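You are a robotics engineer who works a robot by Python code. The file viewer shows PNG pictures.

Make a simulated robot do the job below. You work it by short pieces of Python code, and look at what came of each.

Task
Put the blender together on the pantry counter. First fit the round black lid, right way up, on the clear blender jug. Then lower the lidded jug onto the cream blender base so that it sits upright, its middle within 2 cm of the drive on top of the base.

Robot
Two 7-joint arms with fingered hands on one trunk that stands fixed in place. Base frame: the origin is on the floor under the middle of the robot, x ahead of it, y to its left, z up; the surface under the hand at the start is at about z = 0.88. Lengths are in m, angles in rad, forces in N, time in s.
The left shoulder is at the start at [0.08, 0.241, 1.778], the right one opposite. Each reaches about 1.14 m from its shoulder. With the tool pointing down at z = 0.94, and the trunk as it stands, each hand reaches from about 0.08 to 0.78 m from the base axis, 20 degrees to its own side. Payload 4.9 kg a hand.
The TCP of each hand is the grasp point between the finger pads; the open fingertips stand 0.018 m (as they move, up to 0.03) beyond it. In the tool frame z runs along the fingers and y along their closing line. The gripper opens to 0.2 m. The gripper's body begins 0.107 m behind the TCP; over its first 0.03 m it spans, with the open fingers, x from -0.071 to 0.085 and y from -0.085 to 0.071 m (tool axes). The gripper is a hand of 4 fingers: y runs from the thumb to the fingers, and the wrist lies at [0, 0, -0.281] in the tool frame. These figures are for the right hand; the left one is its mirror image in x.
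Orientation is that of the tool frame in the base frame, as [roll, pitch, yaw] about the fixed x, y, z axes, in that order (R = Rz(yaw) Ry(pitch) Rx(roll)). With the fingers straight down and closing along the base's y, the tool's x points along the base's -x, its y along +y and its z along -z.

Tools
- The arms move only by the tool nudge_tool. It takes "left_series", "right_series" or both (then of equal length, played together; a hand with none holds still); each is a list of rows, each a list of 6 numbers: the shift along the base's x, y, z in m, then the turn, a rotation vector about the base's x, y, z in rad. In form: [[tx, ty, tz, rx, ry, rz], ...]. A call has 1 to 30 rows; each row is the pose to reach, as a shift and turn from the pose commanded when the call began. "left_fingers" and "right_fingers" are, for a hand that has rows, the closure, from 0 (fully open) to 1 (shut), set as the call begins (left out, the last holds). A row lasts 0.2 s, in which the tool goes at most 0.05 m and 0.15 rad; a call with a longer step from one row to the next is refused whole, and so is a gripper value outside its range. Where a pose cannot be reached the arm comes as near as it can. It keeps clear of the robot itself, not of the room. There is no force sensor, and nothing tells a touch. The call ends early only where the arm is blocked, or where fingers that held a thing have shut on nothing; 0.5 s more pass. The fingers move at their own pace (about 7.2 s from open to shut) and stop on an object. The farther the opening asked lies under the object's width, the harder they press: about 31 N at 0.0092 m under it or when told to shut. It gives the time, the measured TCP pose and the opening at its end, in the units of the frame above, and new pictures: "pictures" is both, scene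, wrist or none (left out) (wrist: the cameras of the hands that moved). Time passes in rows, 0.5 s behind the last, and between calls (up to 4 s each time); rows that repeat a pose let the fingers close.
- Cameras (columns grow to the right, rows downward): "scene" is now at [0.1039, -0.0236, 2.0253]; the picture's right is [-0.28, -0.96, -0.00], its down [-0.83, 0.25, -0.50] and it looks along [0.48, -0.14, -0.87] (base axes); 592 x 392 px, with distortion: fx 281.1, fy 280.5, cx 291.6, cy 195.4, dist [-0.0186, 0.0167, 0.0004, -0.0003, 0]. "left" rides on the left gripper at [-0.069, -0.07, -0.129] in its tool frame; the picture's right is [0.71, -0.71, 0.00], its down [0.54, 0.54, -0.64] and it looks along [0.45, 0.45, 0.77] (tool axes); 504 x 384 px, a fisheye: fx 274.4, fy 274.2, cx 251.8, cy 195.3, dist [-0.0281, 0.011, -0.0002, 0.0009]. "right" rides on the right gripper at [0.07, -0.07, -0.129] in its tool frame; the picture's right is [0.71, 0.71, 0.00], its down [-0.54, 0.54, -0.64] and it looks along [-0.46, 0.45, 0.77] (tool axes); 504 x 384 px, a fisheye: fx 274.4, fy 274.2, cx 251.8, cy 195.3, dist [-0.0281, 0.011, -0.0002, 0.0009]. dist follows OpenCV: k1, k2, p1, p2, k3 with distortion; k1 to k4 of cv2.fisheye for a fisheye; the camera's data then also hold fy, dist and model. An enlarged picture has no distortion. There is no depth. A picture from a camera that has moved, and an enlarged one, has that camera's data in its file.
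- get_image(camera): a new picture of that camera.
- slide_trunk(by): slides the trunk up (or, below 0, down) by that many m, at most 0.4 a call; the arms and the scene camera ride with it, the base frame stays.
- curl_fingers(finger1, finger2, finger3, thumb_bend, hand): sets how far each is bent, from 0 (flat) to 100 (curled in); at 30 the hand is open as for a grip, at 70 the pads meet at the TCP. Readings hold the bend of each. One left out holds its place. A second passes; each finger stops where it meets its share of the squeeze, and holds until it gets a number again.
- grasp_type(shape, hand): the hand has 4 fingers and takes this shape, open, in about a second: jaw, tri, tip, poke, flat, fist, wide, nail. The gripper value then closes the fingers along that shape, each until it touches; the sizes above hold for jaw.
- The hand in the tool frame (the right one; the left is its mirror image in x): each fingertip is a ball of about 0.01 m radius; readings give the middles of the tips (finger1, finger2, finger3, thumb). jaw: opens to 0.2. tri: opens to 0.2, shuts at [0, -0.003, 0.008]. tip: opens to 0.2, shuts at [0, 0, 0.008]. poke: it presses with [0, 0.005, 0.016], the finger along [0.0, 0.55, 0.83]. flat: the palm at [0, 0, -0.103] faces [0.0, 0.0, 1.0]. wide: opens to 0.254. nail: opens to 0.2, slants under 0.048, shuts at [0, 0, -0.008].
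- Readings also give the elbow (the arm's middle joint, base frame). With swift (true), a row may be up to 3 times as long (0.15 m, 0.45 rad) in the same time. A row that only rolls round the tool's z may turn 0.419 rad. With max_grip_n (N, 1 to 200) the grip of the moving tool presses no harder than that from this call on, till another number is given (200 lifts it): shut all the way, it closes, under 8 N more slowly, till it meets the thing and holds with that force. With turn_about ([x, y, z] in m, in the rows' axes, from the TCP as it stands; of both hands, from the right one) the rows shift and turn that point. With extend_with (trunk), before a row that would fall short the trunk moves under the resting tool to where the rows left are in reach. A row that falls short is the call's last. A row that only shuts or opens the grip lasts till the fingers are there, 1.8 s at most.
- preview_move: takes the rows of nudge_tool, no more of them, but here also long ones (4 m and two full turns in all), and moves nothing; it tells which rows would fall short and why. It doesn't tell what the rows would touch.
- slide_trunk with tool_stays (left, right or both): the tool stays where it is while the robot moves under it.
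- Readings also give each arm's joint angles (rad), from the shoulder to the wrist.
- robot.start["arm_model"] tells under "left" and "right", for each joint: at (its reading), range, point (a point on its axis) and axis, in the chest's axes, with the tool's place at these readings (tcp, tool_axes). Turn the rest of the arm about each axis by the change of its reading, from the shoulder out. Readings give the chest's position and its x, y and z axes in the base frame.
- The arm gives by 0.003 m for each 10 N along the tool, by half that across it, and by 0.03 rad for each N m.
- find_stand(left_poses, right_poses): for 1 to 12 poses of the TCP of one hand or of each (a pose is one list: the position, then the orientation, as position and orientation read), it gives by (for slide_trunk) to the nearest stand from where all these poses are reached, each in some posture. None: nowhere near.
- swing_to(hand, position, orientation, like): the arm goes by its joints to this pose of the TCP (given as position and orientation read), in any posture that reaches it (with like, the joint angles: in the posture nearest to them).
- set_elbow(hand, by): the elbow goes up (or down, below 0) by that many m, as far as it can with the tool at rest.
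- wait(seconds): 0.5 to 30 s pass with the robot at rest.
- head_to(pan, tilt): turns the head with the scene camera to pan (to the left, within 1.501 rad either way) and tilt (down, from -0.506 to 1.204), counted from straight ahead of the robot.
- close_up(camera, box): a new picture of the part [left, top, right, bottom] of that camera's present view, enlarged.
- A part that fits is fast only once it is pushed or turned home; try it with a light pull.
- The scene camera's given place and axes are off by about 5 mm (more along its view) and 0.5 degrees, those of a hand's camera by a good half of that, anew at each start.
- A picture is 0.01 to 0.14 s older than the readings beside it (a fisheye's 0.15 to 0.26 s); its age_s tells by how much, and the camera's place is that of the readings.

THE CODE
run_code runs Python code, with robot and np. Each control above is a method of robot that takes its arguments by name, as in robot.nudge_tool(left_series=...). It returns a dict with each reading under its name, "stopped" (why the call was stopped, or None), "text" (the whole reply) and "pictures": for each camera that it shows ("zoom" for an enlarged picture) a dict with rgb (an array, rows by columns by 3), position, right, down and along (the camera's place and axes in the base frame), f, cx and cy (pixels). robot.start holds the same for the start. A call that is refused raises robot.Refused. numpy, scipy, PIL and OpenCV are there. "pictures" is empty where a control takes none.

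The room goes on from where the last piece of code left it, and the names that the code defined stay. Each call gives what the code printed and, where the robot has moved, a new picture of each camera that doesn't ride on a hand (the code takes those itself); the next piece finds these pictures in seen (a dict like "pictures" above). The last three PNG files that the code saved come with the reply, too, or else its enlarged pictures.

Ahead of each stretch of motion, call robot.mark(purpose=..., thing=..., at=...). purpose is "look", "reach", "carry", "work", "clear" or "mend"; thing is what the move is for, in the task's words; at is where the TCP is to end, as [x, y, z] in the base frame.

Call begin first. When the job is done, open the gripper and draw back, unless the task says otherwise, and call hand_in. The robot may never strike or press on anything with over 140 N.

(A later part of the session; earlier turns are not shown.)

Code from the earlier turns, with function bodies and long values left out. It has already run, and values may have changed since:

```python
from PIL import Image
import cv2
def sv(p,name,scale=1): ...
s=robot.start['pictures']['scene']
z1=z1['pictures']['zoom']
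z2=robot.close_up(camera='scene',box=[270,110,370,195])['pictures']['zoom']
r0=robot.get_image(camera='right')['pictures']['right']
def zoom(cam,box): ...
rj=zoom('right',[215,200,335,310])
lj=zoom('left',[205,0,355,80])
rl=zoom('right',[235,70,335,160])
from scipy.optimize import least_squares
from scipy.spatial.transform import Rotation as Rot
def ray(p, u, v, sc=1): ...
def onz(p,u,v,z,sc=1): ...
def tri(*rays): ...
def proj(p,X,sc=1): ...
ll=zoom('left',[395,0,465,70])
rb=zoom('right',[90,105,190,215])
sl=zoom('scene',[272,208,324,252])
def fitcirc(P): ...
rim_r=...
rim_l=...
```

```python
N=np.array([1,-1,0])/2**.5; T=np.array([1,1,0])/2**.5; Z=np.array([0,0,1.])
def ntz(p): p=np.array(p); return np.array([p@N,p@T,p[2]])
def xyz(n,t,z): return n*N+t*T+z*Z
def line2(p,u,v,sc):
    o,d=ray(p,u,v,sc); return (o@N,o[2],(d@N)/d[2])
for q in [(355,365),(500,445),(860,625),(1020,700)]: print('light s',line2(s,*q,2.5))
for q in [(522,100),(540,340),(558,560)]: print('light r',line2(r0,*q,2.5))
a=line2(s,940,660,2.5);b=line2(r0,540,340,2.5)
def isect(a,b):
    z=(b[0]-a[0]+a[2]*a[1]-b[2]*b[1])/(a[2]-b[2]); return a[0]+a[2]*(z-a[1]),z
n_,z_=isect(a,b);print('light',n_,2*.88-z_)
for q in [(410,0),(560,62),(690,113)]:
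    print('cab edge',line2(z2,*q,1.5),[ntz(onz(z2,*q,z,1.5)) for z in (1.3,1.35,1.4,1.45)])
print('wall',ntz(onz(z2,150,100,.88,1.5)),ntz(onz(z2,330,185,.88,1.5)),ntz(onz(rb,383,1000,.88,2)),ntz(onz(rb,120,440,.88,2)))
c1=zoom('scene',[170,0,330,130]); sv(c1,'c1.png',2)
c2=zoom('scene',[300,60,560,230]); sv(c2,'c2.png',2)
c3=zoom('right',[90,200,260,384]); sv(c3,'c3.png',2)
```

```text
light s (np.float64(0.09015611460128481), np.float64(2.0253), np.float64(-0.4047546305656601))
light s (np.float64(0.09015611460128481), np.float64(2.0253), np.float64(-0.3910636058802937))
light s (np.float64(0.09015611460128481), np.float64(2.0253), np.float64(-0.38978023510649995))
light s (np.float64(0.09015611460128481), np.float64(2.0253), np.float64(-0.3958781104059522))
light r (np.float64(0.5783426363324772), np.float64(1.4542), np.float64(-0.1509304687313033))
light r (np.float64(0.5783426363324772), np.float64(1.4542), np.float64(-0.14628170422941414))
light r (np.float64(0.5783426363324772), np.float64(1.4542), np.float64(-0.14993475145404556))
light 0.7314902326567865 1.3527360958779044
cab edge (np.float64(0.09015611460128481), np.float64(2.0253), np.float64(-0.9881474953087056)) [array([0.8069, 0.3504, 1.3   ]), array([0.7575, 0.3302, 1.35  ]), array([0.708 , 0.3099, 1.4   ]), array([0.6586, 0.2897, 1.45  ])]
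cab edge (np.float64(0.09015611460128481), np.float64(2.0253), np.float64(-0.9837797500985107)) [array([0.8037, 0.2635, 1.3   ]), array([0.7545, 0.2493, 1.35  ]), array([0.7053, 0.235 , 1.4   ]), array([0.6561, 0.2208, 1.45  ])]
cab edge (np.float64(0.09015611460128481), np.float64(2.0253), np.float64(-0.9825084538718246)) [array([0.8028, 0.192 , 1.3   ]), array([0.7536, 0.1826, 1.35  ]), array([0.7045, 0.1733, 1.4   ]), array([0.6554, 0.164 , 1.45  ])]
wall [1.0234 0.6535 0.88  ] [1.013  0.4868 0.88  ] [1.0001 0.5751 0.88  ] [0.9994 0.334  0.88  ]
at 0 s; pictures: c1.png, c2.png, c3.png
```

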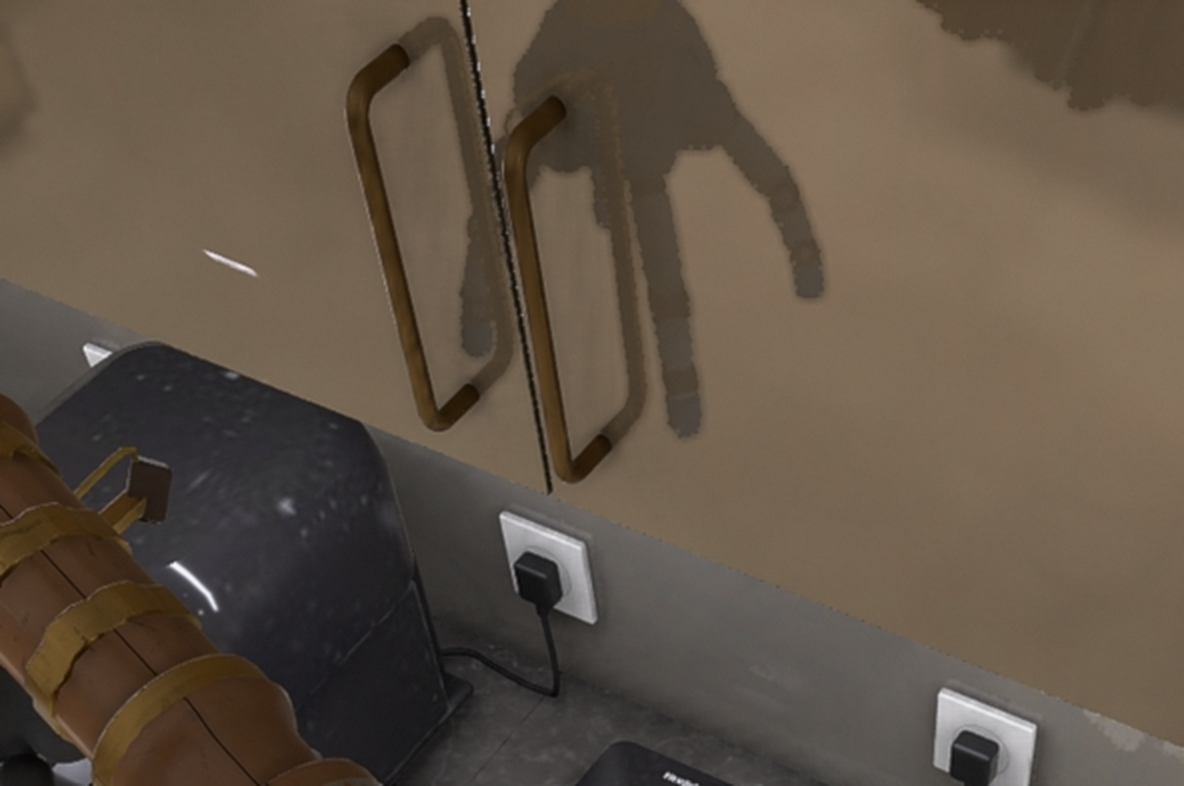

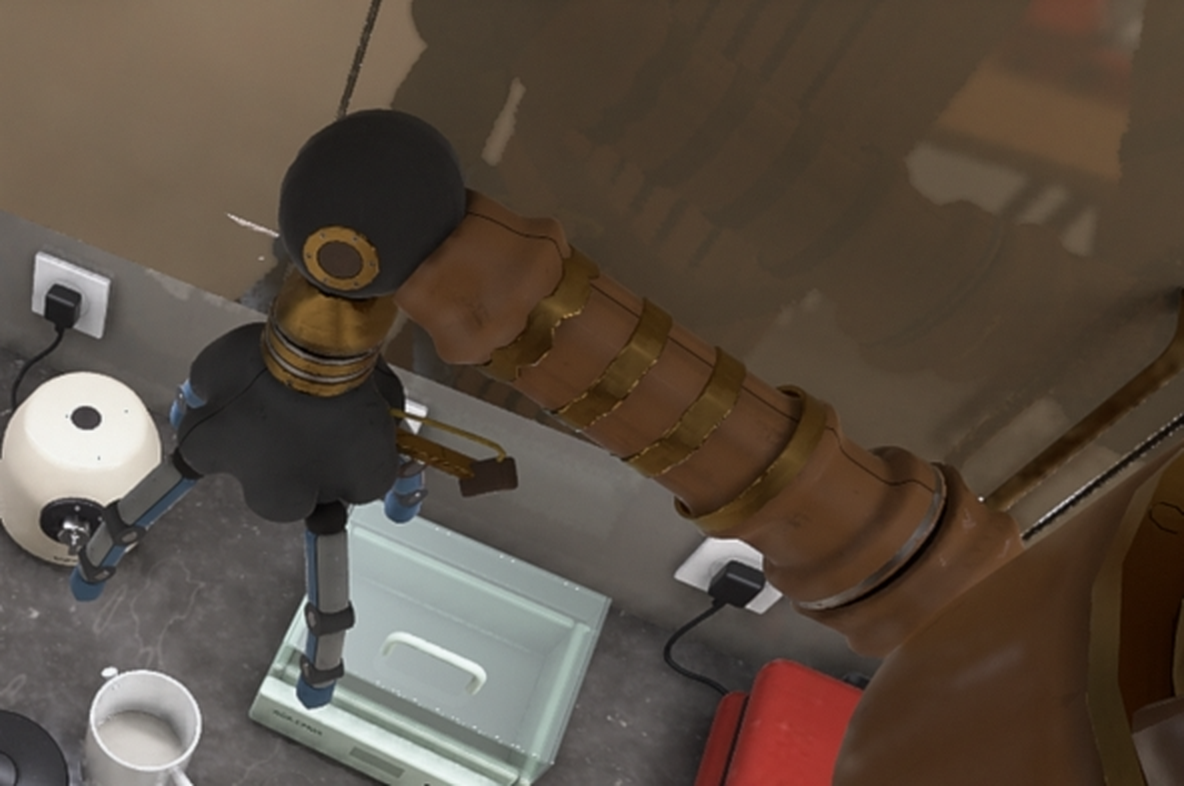

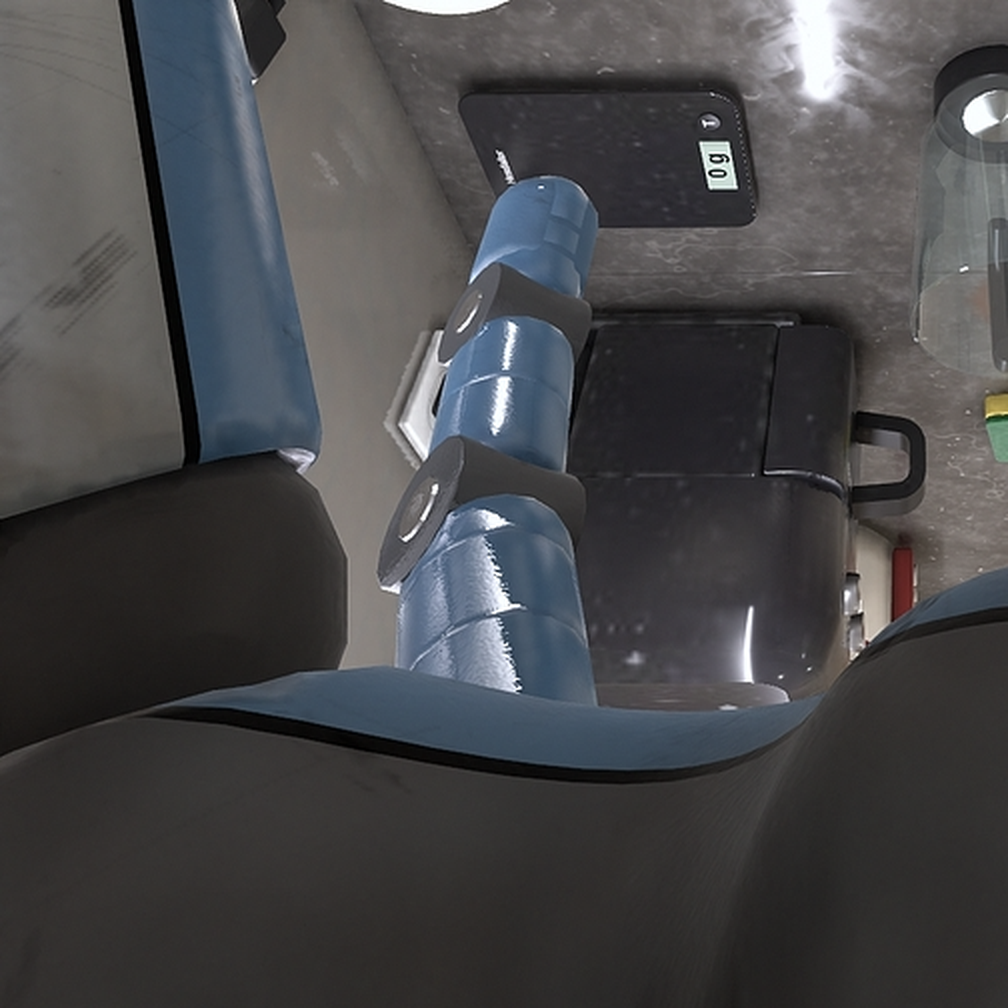

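```python
for q in [(478,342),(685,420),(808,283)]:
    m=ntz(onz(c1,*q,1.339,2)); print('mirror tip',m)
for p in [(0.871,0.179),(0.7606,0.289),(0.651,0.179),(0.7606,0.069)]: print(ntz([*p,1.339]))
def svg(p,name,scale=2,g=0.5,lo=0,hi=140):
    a=np.clip((p['rgb'].astype(float)-lo)/(hi-lo),0,1)**g*255
    Image.fromarray(a.astype(np.uint8)).resize((int(a.shape[1]*scale),int(a.shape[0]*scale)),Image.LANCZOS).save(name)
lk=zoom('left',[415,14,457,56]); svg(lk,'lk.png',2,0.7,10,100)
rk=zoom('right',[255,90,313,148]); svg(rk,'rk.png',2,0.7,10,120)
svg(sl,'sk.png',2,0.7,10,100)
# neighbours
pl=[(570,425),(600,372),(655,354),(715,376),(738,425),(715,474),(655,493),(595,474)]
pls=[(7,242),(60,88),(140,76),(235,108),(278,195),(240,278),(130,323),(50,298)]
mj=[(549,205),(570,158),(622,138),(675,158),(694,205),(672,254),(622,272),(570,252)]
mjs=[(480,265),(505,208),(567,188),(632,213),(659,275),(632,330),(575,349),(508,323)]
for z in (0.89,0.9,0.91): print('plate',z,fitcirc([onz(r0,*q,z,2.5) for q in pl]),fitcirc([onz(z1,*q,z,1.5) for q in pls]))
for z in (1.0,1.02,1.04): print('milk',z,fitcirc([onz(r0,*q,z,2.5) for q in mj]),fitcirc([onz(z1,*q,z,1.5) for q in mjs]))
```

```text
mirror tip [0.8759 0.7564 1.339 ]
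mirror tip [0.8726 0.5956 1.339 ]
mirror tip [1.0353 0.5969 1.339 ]
[0.4893 0.7425 1.339 ]
[0.3335 0.7422 1.339 ]
[0.3338 0.5869 1.339 ]
[0.489  0.5866 1.339 ]
plate 0.89 (array([ 0.6778, -0.1037]), np.float64(0.0851), 0.00101) (array([ 0.6952, -0.1096]), np.float64(0.0871), 0.00197)
plate 0.9 (array([ 0.6731, -0.1089]), np.float64(0.0836), 0.00099) (array([ 0.69  , -0.1088]), np.float64(0.0863), 0.00195)
plate 0.91 (array([ 0.6685, -0.1142]), np.float64(0.0821), 0.00097) (array([ 0.6848, -0.1081]), np.float64(0.0856), 0.00194)
milk 1.0 (array([ 0.514 , -0.3108]), np.float64(0.0491), 0.00026) (array([ 0.5262, -0.3181]), np.float64(0.0491), 0.00025)
milk 1.02 (array([ 0.5097, -0.3147]), np.float64(0.047), 0.00025) (array([ 0.5179, -0.3124]), np.float64(0.0481), 0.00025)
milk 1.04 (array([ 0.5054, -0.3187]), np.float64(0.0448), 0.00024) (array([ 0.5097, -0.3066]), np.float64(0.0472), 0.00024)
at 0 s; pictures: lk.png, rk.png, sk.png
```

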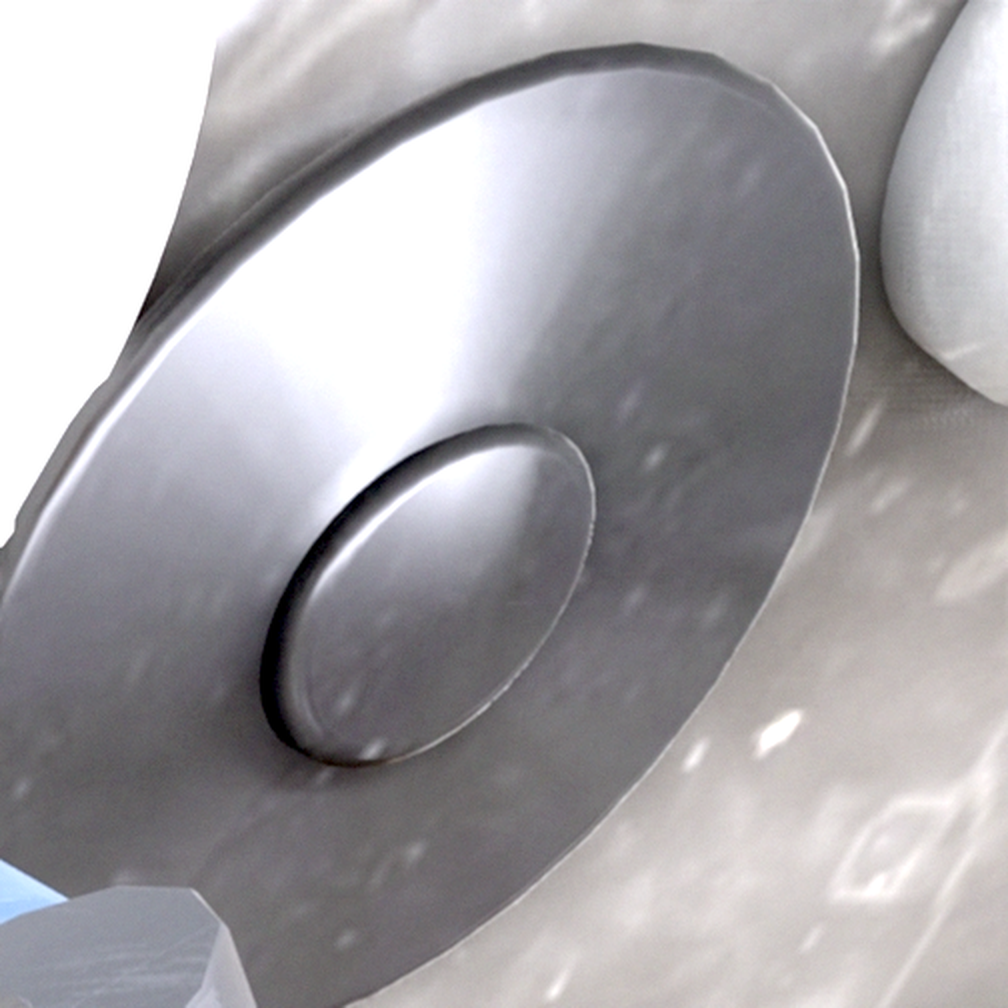

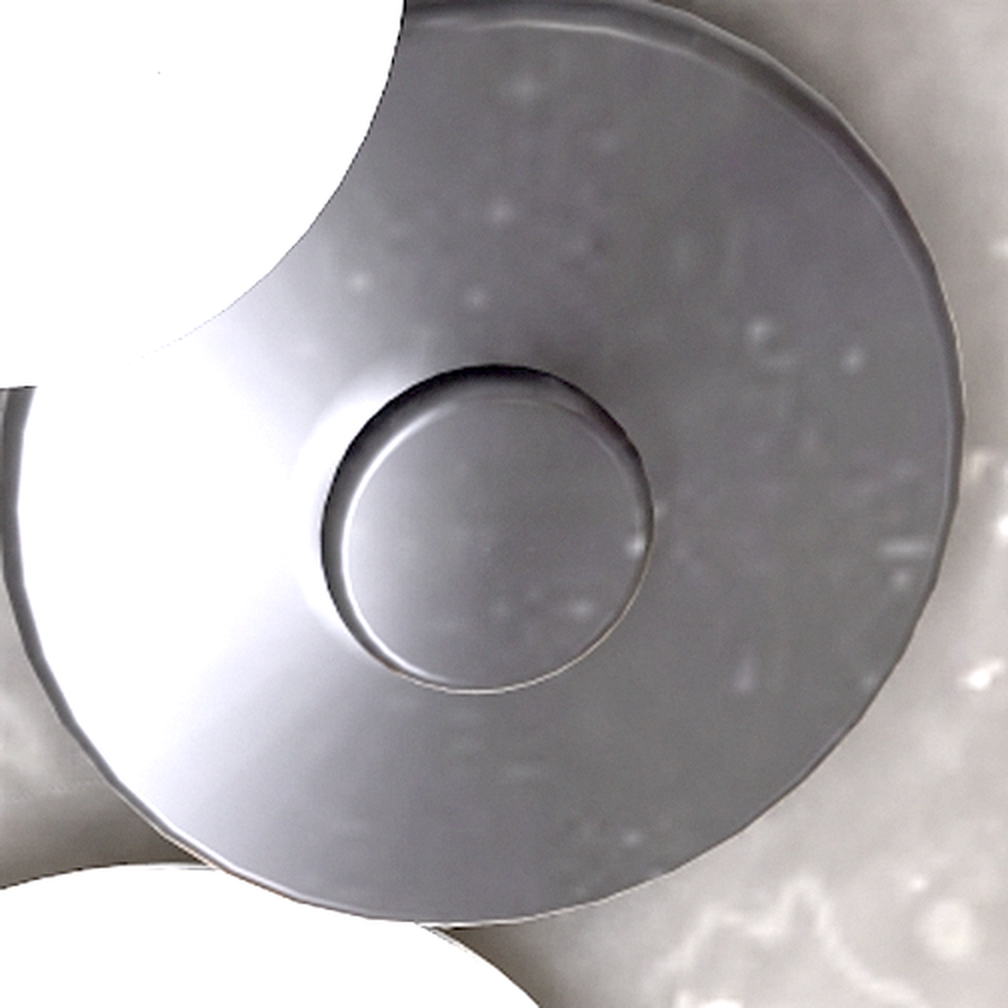

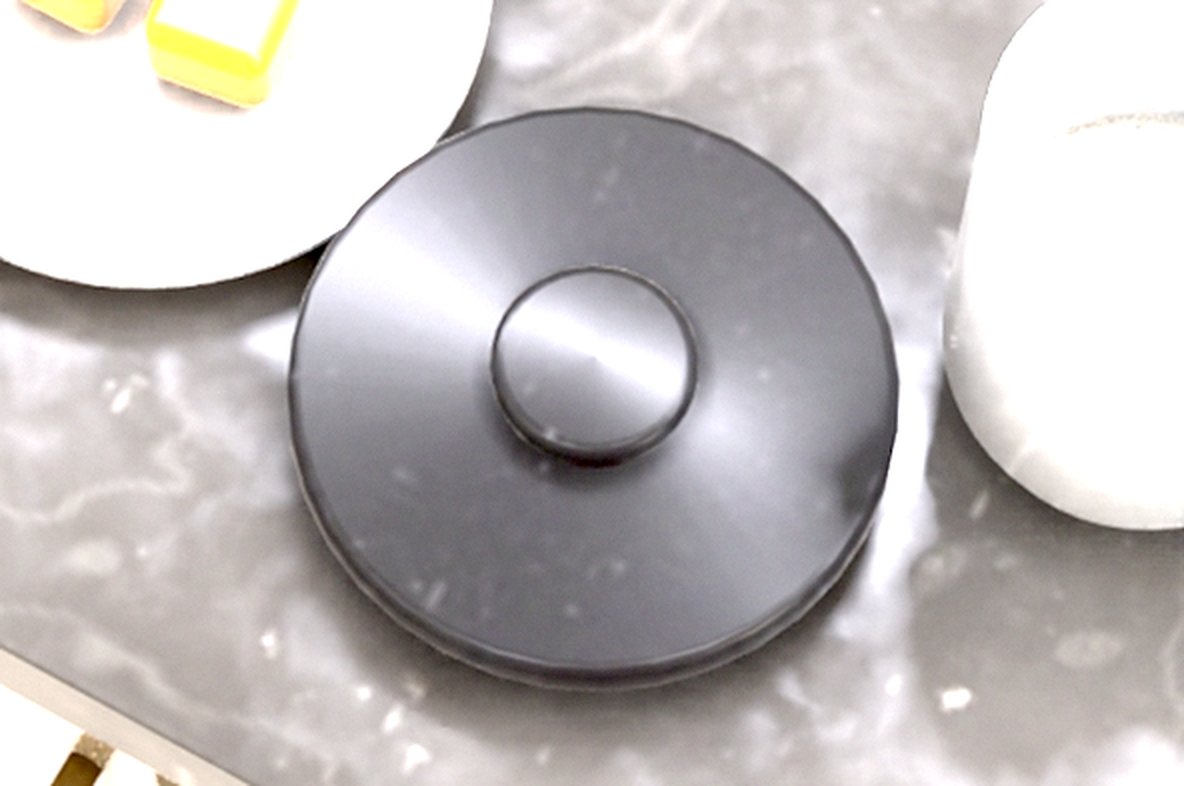

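```python
# far-side silhouettes of lid top edge and knob top edge
data={'r':(rk,[(961,430),(940,580),(880,700),(800,790),(730,840),(620,895),(480,924),(300,905),(200,860),(110,785),(45,670)],[(654,520),(642,585),(600,648),(540,683),(475,693),(410,680),(362,645)],[(322,540),(335,470),(372,413),(430,375),(495,364),(560,379),(620,425)],[(680,8),(770,58),(850,130),(910,215),(948,310),(2,400)]),
'l':(lk,[(847,190),(859,260),(852,360),(820,480),(770,590),(715,685),(620,805),(500,915),(400,978)],[(575,447),(595,500),(585,570),(545,650),(480,715),(420,753)],[(500,423),(430,443),(365,490),(300,565),(265,640),(262,695),(290,745)],[(640,43),(540,55),(430,95),(320,160),(210,250),(130,345)]),
's':(sl,[(290,380),(305,290),(350,215),(440,143),(520,115),(600,107),(700,127),(780,172),(850,245),(890,335),(899,390)],[(491,360),(505,312),(545,277),(595,265),(650,280),(686,317),(698,360)],[(505,415),(545,452),(595,465),(645,453),(682,418)],[(320,510),(375,600),(470,665),(600,691),(720,664),(810,600),(868,520)])}
for k,(p,le,ke,kb,lb) in data.items():
    kc=fitcirc([onz(p,*q,0.917,2) for q in ke]); print(k,'knob',kc)
    for nm,pts in (('lid top edge',le),('knob near edge',kb),('lid near edge',lb)):
        best=min(np.arange(0.87,0.92,0.0005),key=lambda z:np.std(np.linalg.norm(np.array([onz(p,*q,z,2) for q in pts])[:,:2]-kc[0],axis=1)))
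        print('  ',nm,round(best,4),fitcirc([onz(p,*q,best,2) for q in pts]))
# specks on the lid seen by both hand cameras
print('knob speck',tri(ray(rk,636,545,2),ray(lk,373,749,2)),tri(ray(rk,582,608,2),ray(lk,347,700,2)))
print('lid speck',tri(ray(rk,358,281,2),ray(lk,654,456,2)))
print('lid speck',tri(ray(rk,477,298,2),ray(lk,635,602,2)))
print('lid speck',tri(ray(rk,501,212,2),ray(lk,714,607,2)))
print('lid speck',tri(ray(rk,757,329,2),ray(lk,414,853,2)))
print('lid speck',tri(ray(rk,852,357,2),ray(lk,346,939,2)))
print('lid speck',tri(ray(rk,660,510,2),ray(lk,326,777,2)))
print('counter',tri(ray(rl,583,30,2),ray(ll,662,691,2)),tri(ray(rl,895,36,2),ray(ll,531,912,2)))
```

```text
r knob (array([ 0.5375, -0.1809]), np.float64(0.0246), 0.00013)
   lid top edge 0.904 (array([ 0.5375, -0.1809]), np.float64(0.0728), 0.00038)
   knob near edge 0.909 (array([ 0.5377, -0.1813]), np.float64(0.0244), 0.00016)
   lid near edge 0.893 (array([ 0.538 , -0.1809]), np.float64(0.0744), 0.00026)
l knob (array([ 0.5302, -0.1773]), np.float64(0.0242), 0.00022)
   lid top edge 0.9015 (array([ 0.5305, -0.1775]), np.float64(0.0734), 0.00028)
   knob near edge 0.9095 (array([ 0.5309, -0.1773]), np.float64(0.0245), 0.00034)
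   lid near edge 0.8965 (array([ 0.5312, -0.1776]), np.float64(0.0736), 0.00028)
s knob (array([ 0.5485, -0.1833]), np.float64(0.0248), 8e-05)
   lid top edge 0.9035 (array([ 0.5487, -0.1829]), np.float64(0.0735), 0.00033)
   knob near edge 0.911 (array([ 0.5485, -0.1832]), np.float64(0.0243), 8e-05)
   lid near edge 0.8865 (array([ 0.5483, -0.1833]), np.float64(0.0716), 0.00036)
knob speck (array([ 0.5189, -0.1634,  0.9187]), array([0.0037, 0.0037])) (array([ 0.5311, -0.1617,  0.9194]), array([0.0036, 0.0036]))
lid speck (array([ 0.5241, -0.2186,  0.9061]), array([0.004, 0.004]))
lid speck (array([ 0.5099, -0.2066,  0.9167]), array([0.0061, 0.0061]))
lid speck (array([ 0.4996, -0.215 ,  0.9192]), array([0.0054, 0.0054]))
lid speck (array([ 0.4872, -0.1711,  0.9056]), array([0.0041, 0.0041]))
lid speck (array([ 0.48  , -0.1575,  0.9049]), array([0.0039, 0.0039]))
lid speck (array([ 0.5148, -0.1607,  0.9085]), array([0.0038, 0.0038]))
counter (array([ 0.4424, -0.2421,  0.8795]), array([0.0044, 0.0044])) (array([ 0.3971, -0.1947,  0.8787]), array([0.0033, 0.0033]))
at 0 s; pictures: none, as the robot has not moved
```

```python
AM=robot.start['arm_model']
def fk(hand,q,chest=None):
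    m=AM[hand];R=np.eye(3);t=np.zeros(3);pts=[]
    for i in range(7):
        p=np.array(m['point'][i]);a=np.array(m['axis'][i]);a=a/np.linalg.norm(a)
        pts.append(R@p+t)
        Ri=Rot.from_rotvec(a*(q[i]-m['at'][i])).as_matrix()
        t=t+R@(p-Ri@p);R=R@Ri
    C=np.array(robot.start['chest axes']).T; c=np.array(robot.start['chest position']) if chest is None else np.array(chest)
    return C@(R@m['tcp']+t)+c, C@R@np.array(m['tool_axes']).T, np.array(pts)@C.T+c
def ik(hand,p,R,q0,dz=0,w=0.01):
    ch=np.array(robot.start['chest position'])+[0,0,dz];rg=np.array(AM[hand]['range'])
    def f(q):
        a,B,_=fk(hand,q,ch);return np.r_[a-p,0.3*Rot.from_matrix(B@R.T).as_rotvec(),w*(q-q0)*0.3]
    r=least_squares(f,np.clip(q0,rg[:,0]+1e-3,rg[:,1]-1e-3),bounds=(rg[:,0],rg[:,1]))
    return r.x,np.linalg.norm(r.fun[:6]),fk(hand,r.x,ch)[2][3]
def Rside(head,cam='left',pitch=0):
    h=np.radians(head);pt=np.radians(pitch)
    z=np.array([np.cos(h)*np.cos(pt),np.sin(h)*np.cos(pt),-np.sin(pt)]);l=np.array([-np.sin(h),np.cos(h),0]);u=np.cross(z,l)
    c={'left':l,'right':-l,'up':u}[cam]
    d=np.cross(z,c) # = (x - y)/sqrt2
    x=(d-c)/2**.5;y=(-c-d)/2**.5
    return np.stack([x,y,z],1)
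def Rdown(yaw): return Rot.from_euler('z',yaw,degrees=True).as_matrix()@np.diag([-1.,1,-1])
JUG=np.array([0.791,0.063,0.88]);DRV=np.array([0.824,-0.361,1.033]);LID=np.array([0.535,-0.18,0.917])
for cam in ('left','right','up'):
    q=np.array([0.5,0.5,-0.8,1.5,0.5,0.3,0.])
    for nm,p,h in (('pre',JUG+[-0.12,0.02,0.11],-10),('grasp',JUG+[0,0,0.11],-10),('place',DRV+[0,0,0.11],-38)):
        q,e,el=ik('left',p,Rside(h,cam),q,-0.28);print(cam,nm,q,round(e,4),el)
q=np.array(robot.start['right_joint angles'])
for nm,p,y in (('lid',LID+[0,0,0.015],-50),('jug',JUG+[0,0,0.3],-30),('jug',JUG+[0,0,0.245],-30)):
    q,e,el=ik('right',p,Rdown(y),q,-0.28);print(nm,q,round(e,4),el)
# jug silhouette -> profile
J=np.array([0.7943,0.0622])
for side in ([(322,215),(322,262),(316,285),(300,320),(292,380),(284,480),(277,600),(274,680)],[(582,205),(588,245),(604,268),(626,308),(648,385),(674,490),(698,600),(712,665)]):
    for q_ in side:
        o,d=ray(rj,*q_,2);k=((J-o[:2])@d[:2])/(d[:2]@d[:2]);P=o+k*d;print(q_,round(np.linalg.norm(P[:2]-J),4),round(P[2],4))
for q_ in [(455,127),(455,184)]:
    o,d=ray(rj,*q_,2);k=((J-o[:2])@d[:2])/(d[:2]@d[:2])-0.049/np.linalg.norm(d[:2]);print('collar',o+k*d)
for q_,r_ in [((455,492),0.062),((470,750),0.07),((468,795),0.1)]:
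    o,d=ray(rj,*q_,2);k=((J-o[:2])@d[:2])/(d[:2]@d[:2])+r_/np.linalg.norm(d[:2]);print('handle',o+k*d)
print(onz(lj,70,265,1.05,2))
```

```text
left pre [ 0.424  -0.3249 -0.5281  1.7721 -0.9473  0.1136 -1.5741] 0.0001 [-0.0111  0.1769  1.0639]
left grasp [ 0.355   0.0059 -0.6477  1.518  -1.9299 -0.1275 -0.4199] 0.0009 [0.1216 0.2296 1.0522]
left place [-0.1857  0.6765 -0.935   1.161  -0.9624 -0.3545 -0.871 ] 0.0002 [0.3673 0.1526 1.1659]
right pre [ 0.0694 -0.2786 -0.2918  1.7726  0.5036  0.078   0.2037] 0.0001 [-0.0044  0.2229  1.0583]
right grasp [ 0.0222  0.0052 -0.3112  1.5143  1.1384  0.1256 -0.3486] 0.0005 [0.1215 0.2289 1.0522]
right place [-0.9191  0.5545  0.3979  1.1611  0.5997 -0.1527 -0.0151] 0.0003 [0.2547 0.0373 1.1391]
up pre [-0.1239 -0.2668 -0.1533  1.7733  0.9918  0.1171  1.3269] 0.0004 [0.0008 0.2441 1.057 ]
up grasp [-0.1325  0.0049 -0.156   1.5153  1.1521  0.1247  1.2077] 0.0001 [0.1213 0.2286 1.0522]
up place [-0.936   0.5584  0.4278  1.161   0.6388 -0.1587  1.5007] 0.0003 [0.2527 0.0343 1.1399]
lid [ 1.1121  0.5586 -1.6334  1.9804  0.5895 -1.8832  0.0366] 0.0 [ 0.2204 -0.4334  1.1186]
jug [ 0.0674  1.259  -1.109   1.1092  1.0724 -1.8162 -0.1423] 0.0001 [ 0.5121 -0.2332  1.3796]
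jug [ 0.0674  1.2022 -1.1406  1.0836  1.0375 -1.7469 -0.1609] 0.0 [ 0.5042 -0.2322  1.3542]
(322, 215) 0.052 0.8766
(322, 262) 0.0522 0.9017
(316, 285) 0.0546 0.9137
(300, 320) 0.0607 0.9316
(292, 380) 0.0636 0.9605
(284, 480) 0.0663 1.0051
(277, 600) 0.0684 1.0534
(274, 680) 0.0691 1.0829
(582, 205) 0.0498 0.881
(588, 245) 0.0499 0.9023
(604, 268) 0.0546 0.9153
(626, 308) 0.0604 0.9367
(648, 385) 0.0638 0.9737
(674, 490) 0.0667 1.0196
(698, 600) 0.0685 1.063
(712, 665) 0.0694 1.0867
collar [0.7611 0.026  0.879 ]
collar [0.7625 0.0249 0.9091]
handle [0.8397 0.1051 0.9631]
handle [0.8456 0.1106 1.0655]
handle [0.8662 0.1324 1.0654]
[0.8715 0.1451 1.05  ]
at 0 s; pictures: none, as the robot has not moved
```

```python
from scipy.spatial.transform import Slerp
from scipy.interpolate import PchipInterpolator
CMD={h:(np.array(robot.start[h+'_position']),Rot.from_euler('xyz',robot.start[h+'_orientation']).as_matrix()) for h in('left','right')}
def mkrows(hand,wps,n,ts=None,ease=True,start=None):
    p0,R0=start or CMD[hand]
    P=np.array([np.zeros(6)]+[np.r_[np.array(p)-p0,Rot.from_matrix(R@R0.T).as_rotvec()] for p,R in wps])
    ts=np.linspace(0,1,len(P)) if ts is None else np.r_[0,ts]
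    u=np.arange(1,n+1)/n
    if ease: u=0.4*u+0.6*(0.5-0.5*np.cos(np.pi*u))
    return PchipInterpolator(ts,P)(u).tolist()
def show(r,hands=('left','right')):
    print('t',r['t'],'stopped',r['stopped'])
    for h in hands:
        for k in('position','orientation','grip_width','bend','fingertips','joint angles','elbow'): print(h,k,r[h+'_'+k])
    print('chest',r['chest position'])
def move(n,left=None,right=None,ts=None,hold=0,**kw):
    a={}
    for h,w in(('left',left),('right',right)):
        if w is not None:
            rows=mkrows(h,w,n,ts); a[h+'_series']=rows+[rows[-1]]*hold
    r=robot.nudge_tool(**a,**kw)
    for h,w in(('left',left),('right',right)):
        if w is not None: CMD[h]=(np.array(w[-1][0],float),w[-1][1])
    if r['stopped']: print('STOPPED',r['text'])
    return r
RL=Rside(-15,'right'); H=RL[:,2]
LPRE=JUG-0.13*H+[0,0,0.115]
print(RL,LPRE,np.linalg.norm(Rot.from_matrix(RL@CMD['left'][1].T).as_rotvec()))
DZ=0.27
lw=[(LPRE+[0,0,DZ],RL)];rw=[(np.array([0.535,-0.18,1.02+DZ]),Rdown(-50))]
pv=robot.preview_move(left_series=mkrows('left',lw,19),right_series=mkrows('right',rw,19));print(pv['text'])
def pose(p,R): return [*map(float,p),*map(float,Rot.from_matrix(R).as_euler('xyz'))]
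print(robot.find_stand(left_poses=[pose(LPRE,RL),pose(JUG+[0,0,.105],RL),pose(DRV+[0,0,.105],Rside(-38,'right'))],right_poses=[pose(LID+[0,0,.015],Rdown(-50)),pose(JUG+[0,0,.245],Rdown(-30)),pose(JUG+[0,0,.3],Rdown(-30))])['text'])
```

```text
[[ 0.183   0.183   0.9659]
 [ 0.683   0.683  -0.2588]
 [-0.7071  0.7071 -0.    ]] [0.6654 0.0966 0.995 ] 1.8255040194406602
every row is in reach
left fingertips at the last pose, as now bent (base frame): [[0.651, 0.021, 1.343], [0.692, 0.171, 1.343], [0.692, 0.171, 1.187], [0.651, 0.021, 1.187]]
right fingertips at the last pose, as now bent (base frame): [[0.464, -0.094, 1.282], [0.617, -0.108, 1.282], [0.604, -0.261, 1.283], [0.45, -0.248, 1.283]]
by: -0.3
at 0 s; pictures: scene
```

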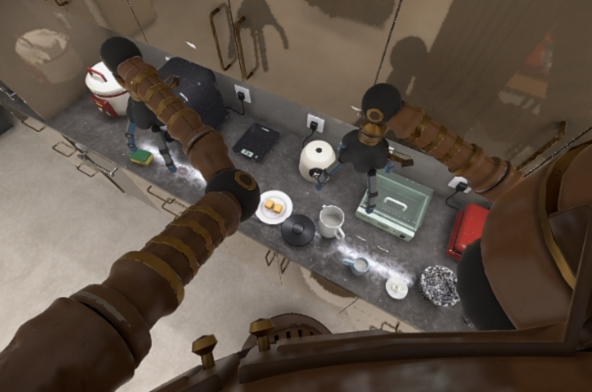

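```python
DZ=0.30
lw=[(LPRE+[0,0,DZ],RL)];rw=[(np.array([0.535,-0.18,1.02+DZ]),Rdown(-50))]
robot.mark(purpose='reach',thing='round black lid',at=[0.535,-0.18,0.935])
r=move(19,left=lw,right=rw,right_fingers=0.64,pictures='both');show(r)
P1=r['pictures'];R1=r
sv(P1['scene'],'s.png',2.5);sv(P1['right'],'r.png',2);sv(P1['left'],'l.png',2)
```

```text
STOPPED t: 2.3
left_position: [0.7515, 0.1671, 1.3402]
left_orientation: [3.075, 0.19, 3.036]
left_grip_width: 0.1999
left_shape: jaw
left_bend: [30.0, 30.0, 30.0, 30.0]
left_fingertips: [[-0.1106, 0.0, 0.0087], [0.0011, 0.1103, 0.0087], [0.1094, 0.0005, 0.0076], [-0.0004, -0.1097, 0.0076]]
left_joint angles: [-0.892, 0.857, 1.18, 1.682, -0.787, -1.744, 0.984]
left_elbow: [0.329, -0.0049, 1.4953]
right_position: [0.4943, -0.3169, 1.3248]
right_orientation: [3.14, 0.0, 3.02]
right_grip_width: 0.0733
right_shape: jaw
right_bend: [55.0, 55.0, 55.0, 55.0]
right_fingertips: [[0.0461, -0.0003, 0.0082], [-0.0005, 0.0451, 0.0094], [-0.0459, -0.0005, 0.0088], [0.0, -0.0498, 0.0096]]
right_joint angles: [1.381, 0.949, -1.705, 2.253, 0.993, -1.854, -0.62]
right_elbow: [0.193, -0.5877, 1.5149]
left joints allow a turn about the tool's z of: [5.585, -2.269]
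right joints allow a turn about the tool's z of: [3.665, -2.618]
trunk travel left (down, up): [-0.795, 0.045]
chest position: [0.0075, -0.006, 1.7771]
chest axes: [[1.0, 0.0025, -0.0045], [-0.0025, 1.0, 0.0029], [0.0045, -0.0029, 1.0]]
head pan, tilt: [-0.288, 1.047]
stopped in row 5 (right hand): the arm was blocked; the commanded pose is now the measured one
t 2.3 stopped stopped in row 5 (right hand): the arm was blocked; the commanded pose is now the measured one
left position [0.7515, 0.1671, 1.3402]
left orientation [3.075, 0.19, 3.036]
left grip_width 0.1999
left bend [30.0, 30.0, 30.0, 30.0]
left fingertips [[-0.1106, 0.0, 0.0087], [0.0011, 0.1103, 0.0087], [0.1094, 0.0005, 0.0076], [-0.0004, -0.1097, 0.0076]]
left joint angles [-0.892, 0.857, 1.18, 1.682, -0.787, -1.744, 0.984]
left elbow [0.329, -0.0049, 1.4953]
right position [0.4943, -0.3169, 1.3248]
right orientation [3.14, 0.0, 3.02]
right grip_width 0.0733
right bend [55.0, 55.0, 55.0, 55.0]
right fingertips [[0.0461, -0.0003, 0.0082], [-0.0005, 0.0451, 0.0094], [-0.0459, -0.0005, 0.0088], [0.0, -0.0498, 0.0096]]
right joint angles [1.381, 0.949, -1.705, 2.253, 0.993, -1.854, -0.62]
right elbow [0.193, -0.5877, 1.5149]
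chest [0.0075, -0.006, 1.7771]
at 2 s; pictures: scene, s.png, r.png, l.png
```

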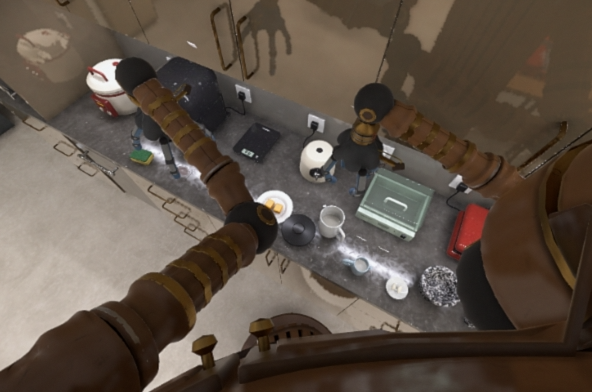

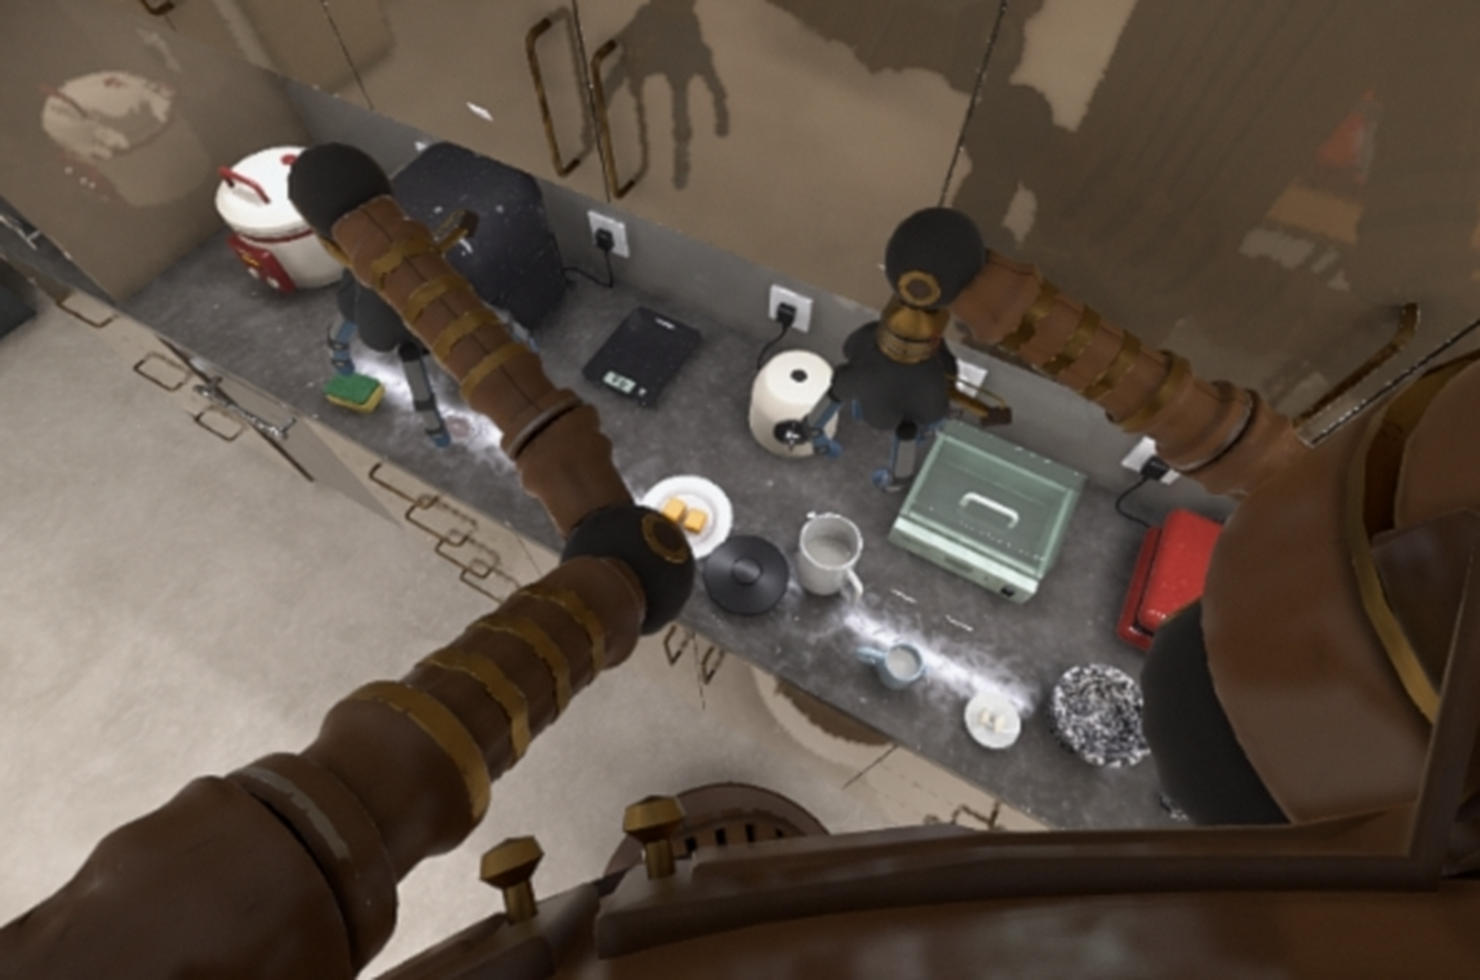

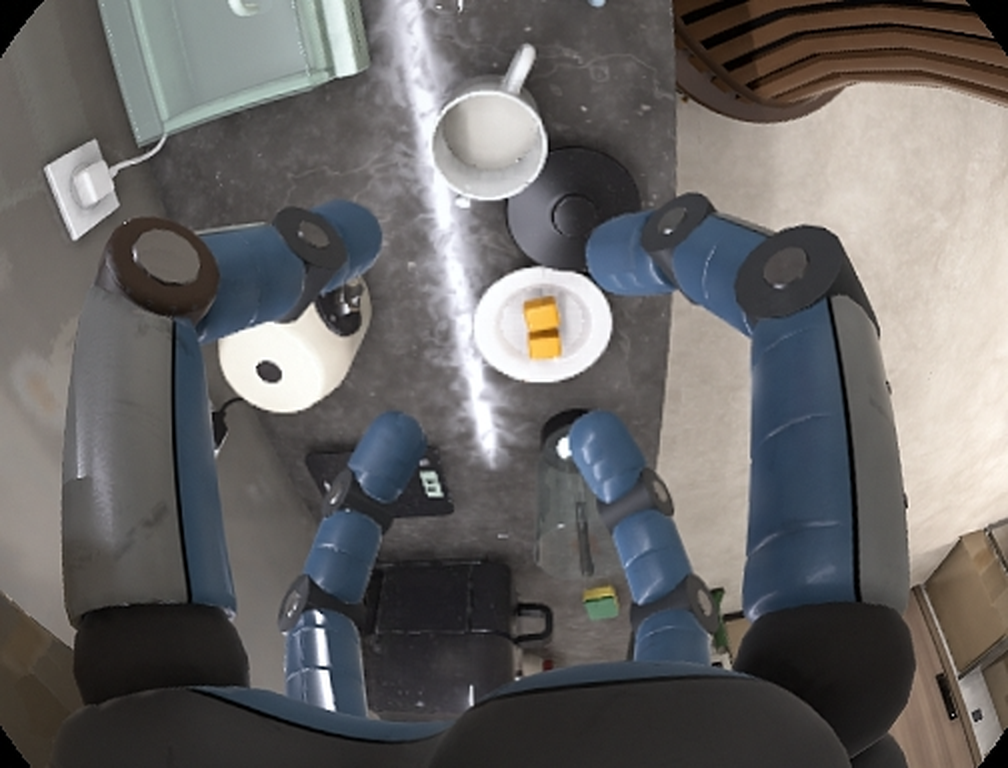

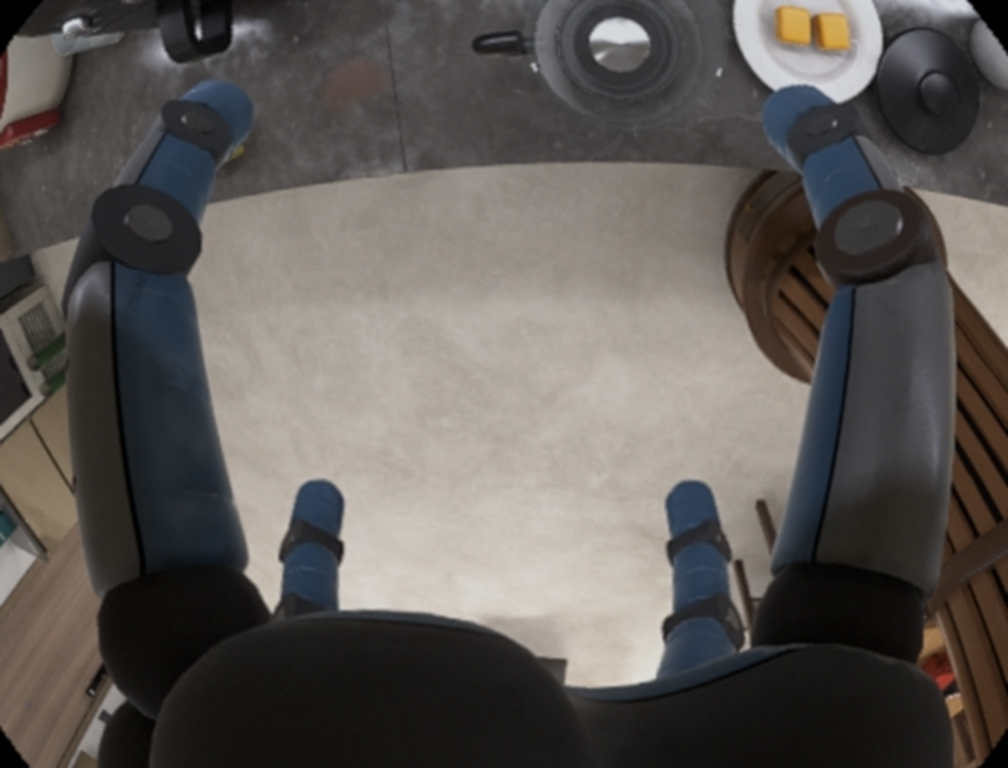

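```python
def sync(r,hands=('left','right')):
    for h in hands: CMD[h]=(np.array(r[h+'_position']),Rot.from_euler('xyz',r[h+'_orientation']).as_matrix())
sync(R1)
c4=zoom('scene',[470,100,592,215]); svg(c4,'c4.png',2,0.8,0,150)
c5=zoom('scene',[330,70,430,205]); svg(c5,'c5.png',2,0.8,0,200)
def onn(p,u,v,n,sc=1):
    o,d=ray(p,u,v,sc); return ntz(o+d*(n-o@N)/(d@N))
print('left handle feet',onn(c1,403,55,.683,2),onn(c1,472,392,.683,2),onn(c1,558,107,.683,2),onn(c1,603,443,.683,2))
for n_ in (0.62,0.63,0.64,0.65): print(n_,onn(c1,357,105,n_,2),onn(c1,428,410,n_,2),onn(c1,516,165,n_,2),onn(c1,563,460,n_,2))
print('right handle',onn(s,1405,308,.683,2.5),onn(s,1400,335,.645,2.5),onn(s,1295,418,.645,2.5))
print('elbow',ntz(robot.start['right_elbow']),ntz(R1['right_elbow']))
p,R_,pts=fk('right',R1['right_joint angles'],R1['chest position']);print(p,np.array([ntz(x) for x in pts]))
print(proj(P1['scene'],pts[2:],2.5))
```

```text
left handle feet [0.683  0.594  1.6375] [0.683  0.5955 1.4763] [0.683  0.5147 1.6361] [0.683  0.5161 1.4746]
0.62 [0.62   0.5667 1.653 ] [0.62   0.568  1.5152] [0.62   0.4907 1.6496] [0.62   0.4918 1.5154]
0.63 [0.63   0.5763 1.646 ] [0.63   0.5776 1.5056] [0.63   0.4988 1.6425] [0.63   0.5    1.5058]
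0.64 [0.64   0.586  1.6389] [0.64   0.5873 1.496 ] [0.64   0.507  1.6354] [0.64   0.5082 1.4962]
0.65 [0.65   0.5956 1.6319] [0.65   0.5969 1.4864] [0.65   0.5152 1.6283] [0.65   0.5164 1.4866]
right handle [ 0.683  -0.2154  1.6239] [ 0.645  -0.211   1.6281] [ 0.645  -0.2091  1.5207]
elbow [ 0.5387 -0.2934  1.5095] [ 0.552  -0.2791  1.5149]
[ 0.487  -0.316   1.3268] [[ 0.2287 -0.1154  1.8876]
 [ 0.2287 -0.1154  1.7772]
 [ 0.319  -0.1766  1.6992]
 [ 0.5499 -0.2835  1.5123]
 [ 0.5787 -0.1491  1.5281]
 [ 0.5668  0.1199  1.6075]
 [ 0.567   0.1202  1.5375]]
[[1405.6704  673.0911]
 [1375.0613  547.0385]
 [1218.0324  443.0998]
 [ 937.0879  271.8011]
 [ 917.608   329.4958]]
at 2 s; pictures: c4.png, c5.png
```

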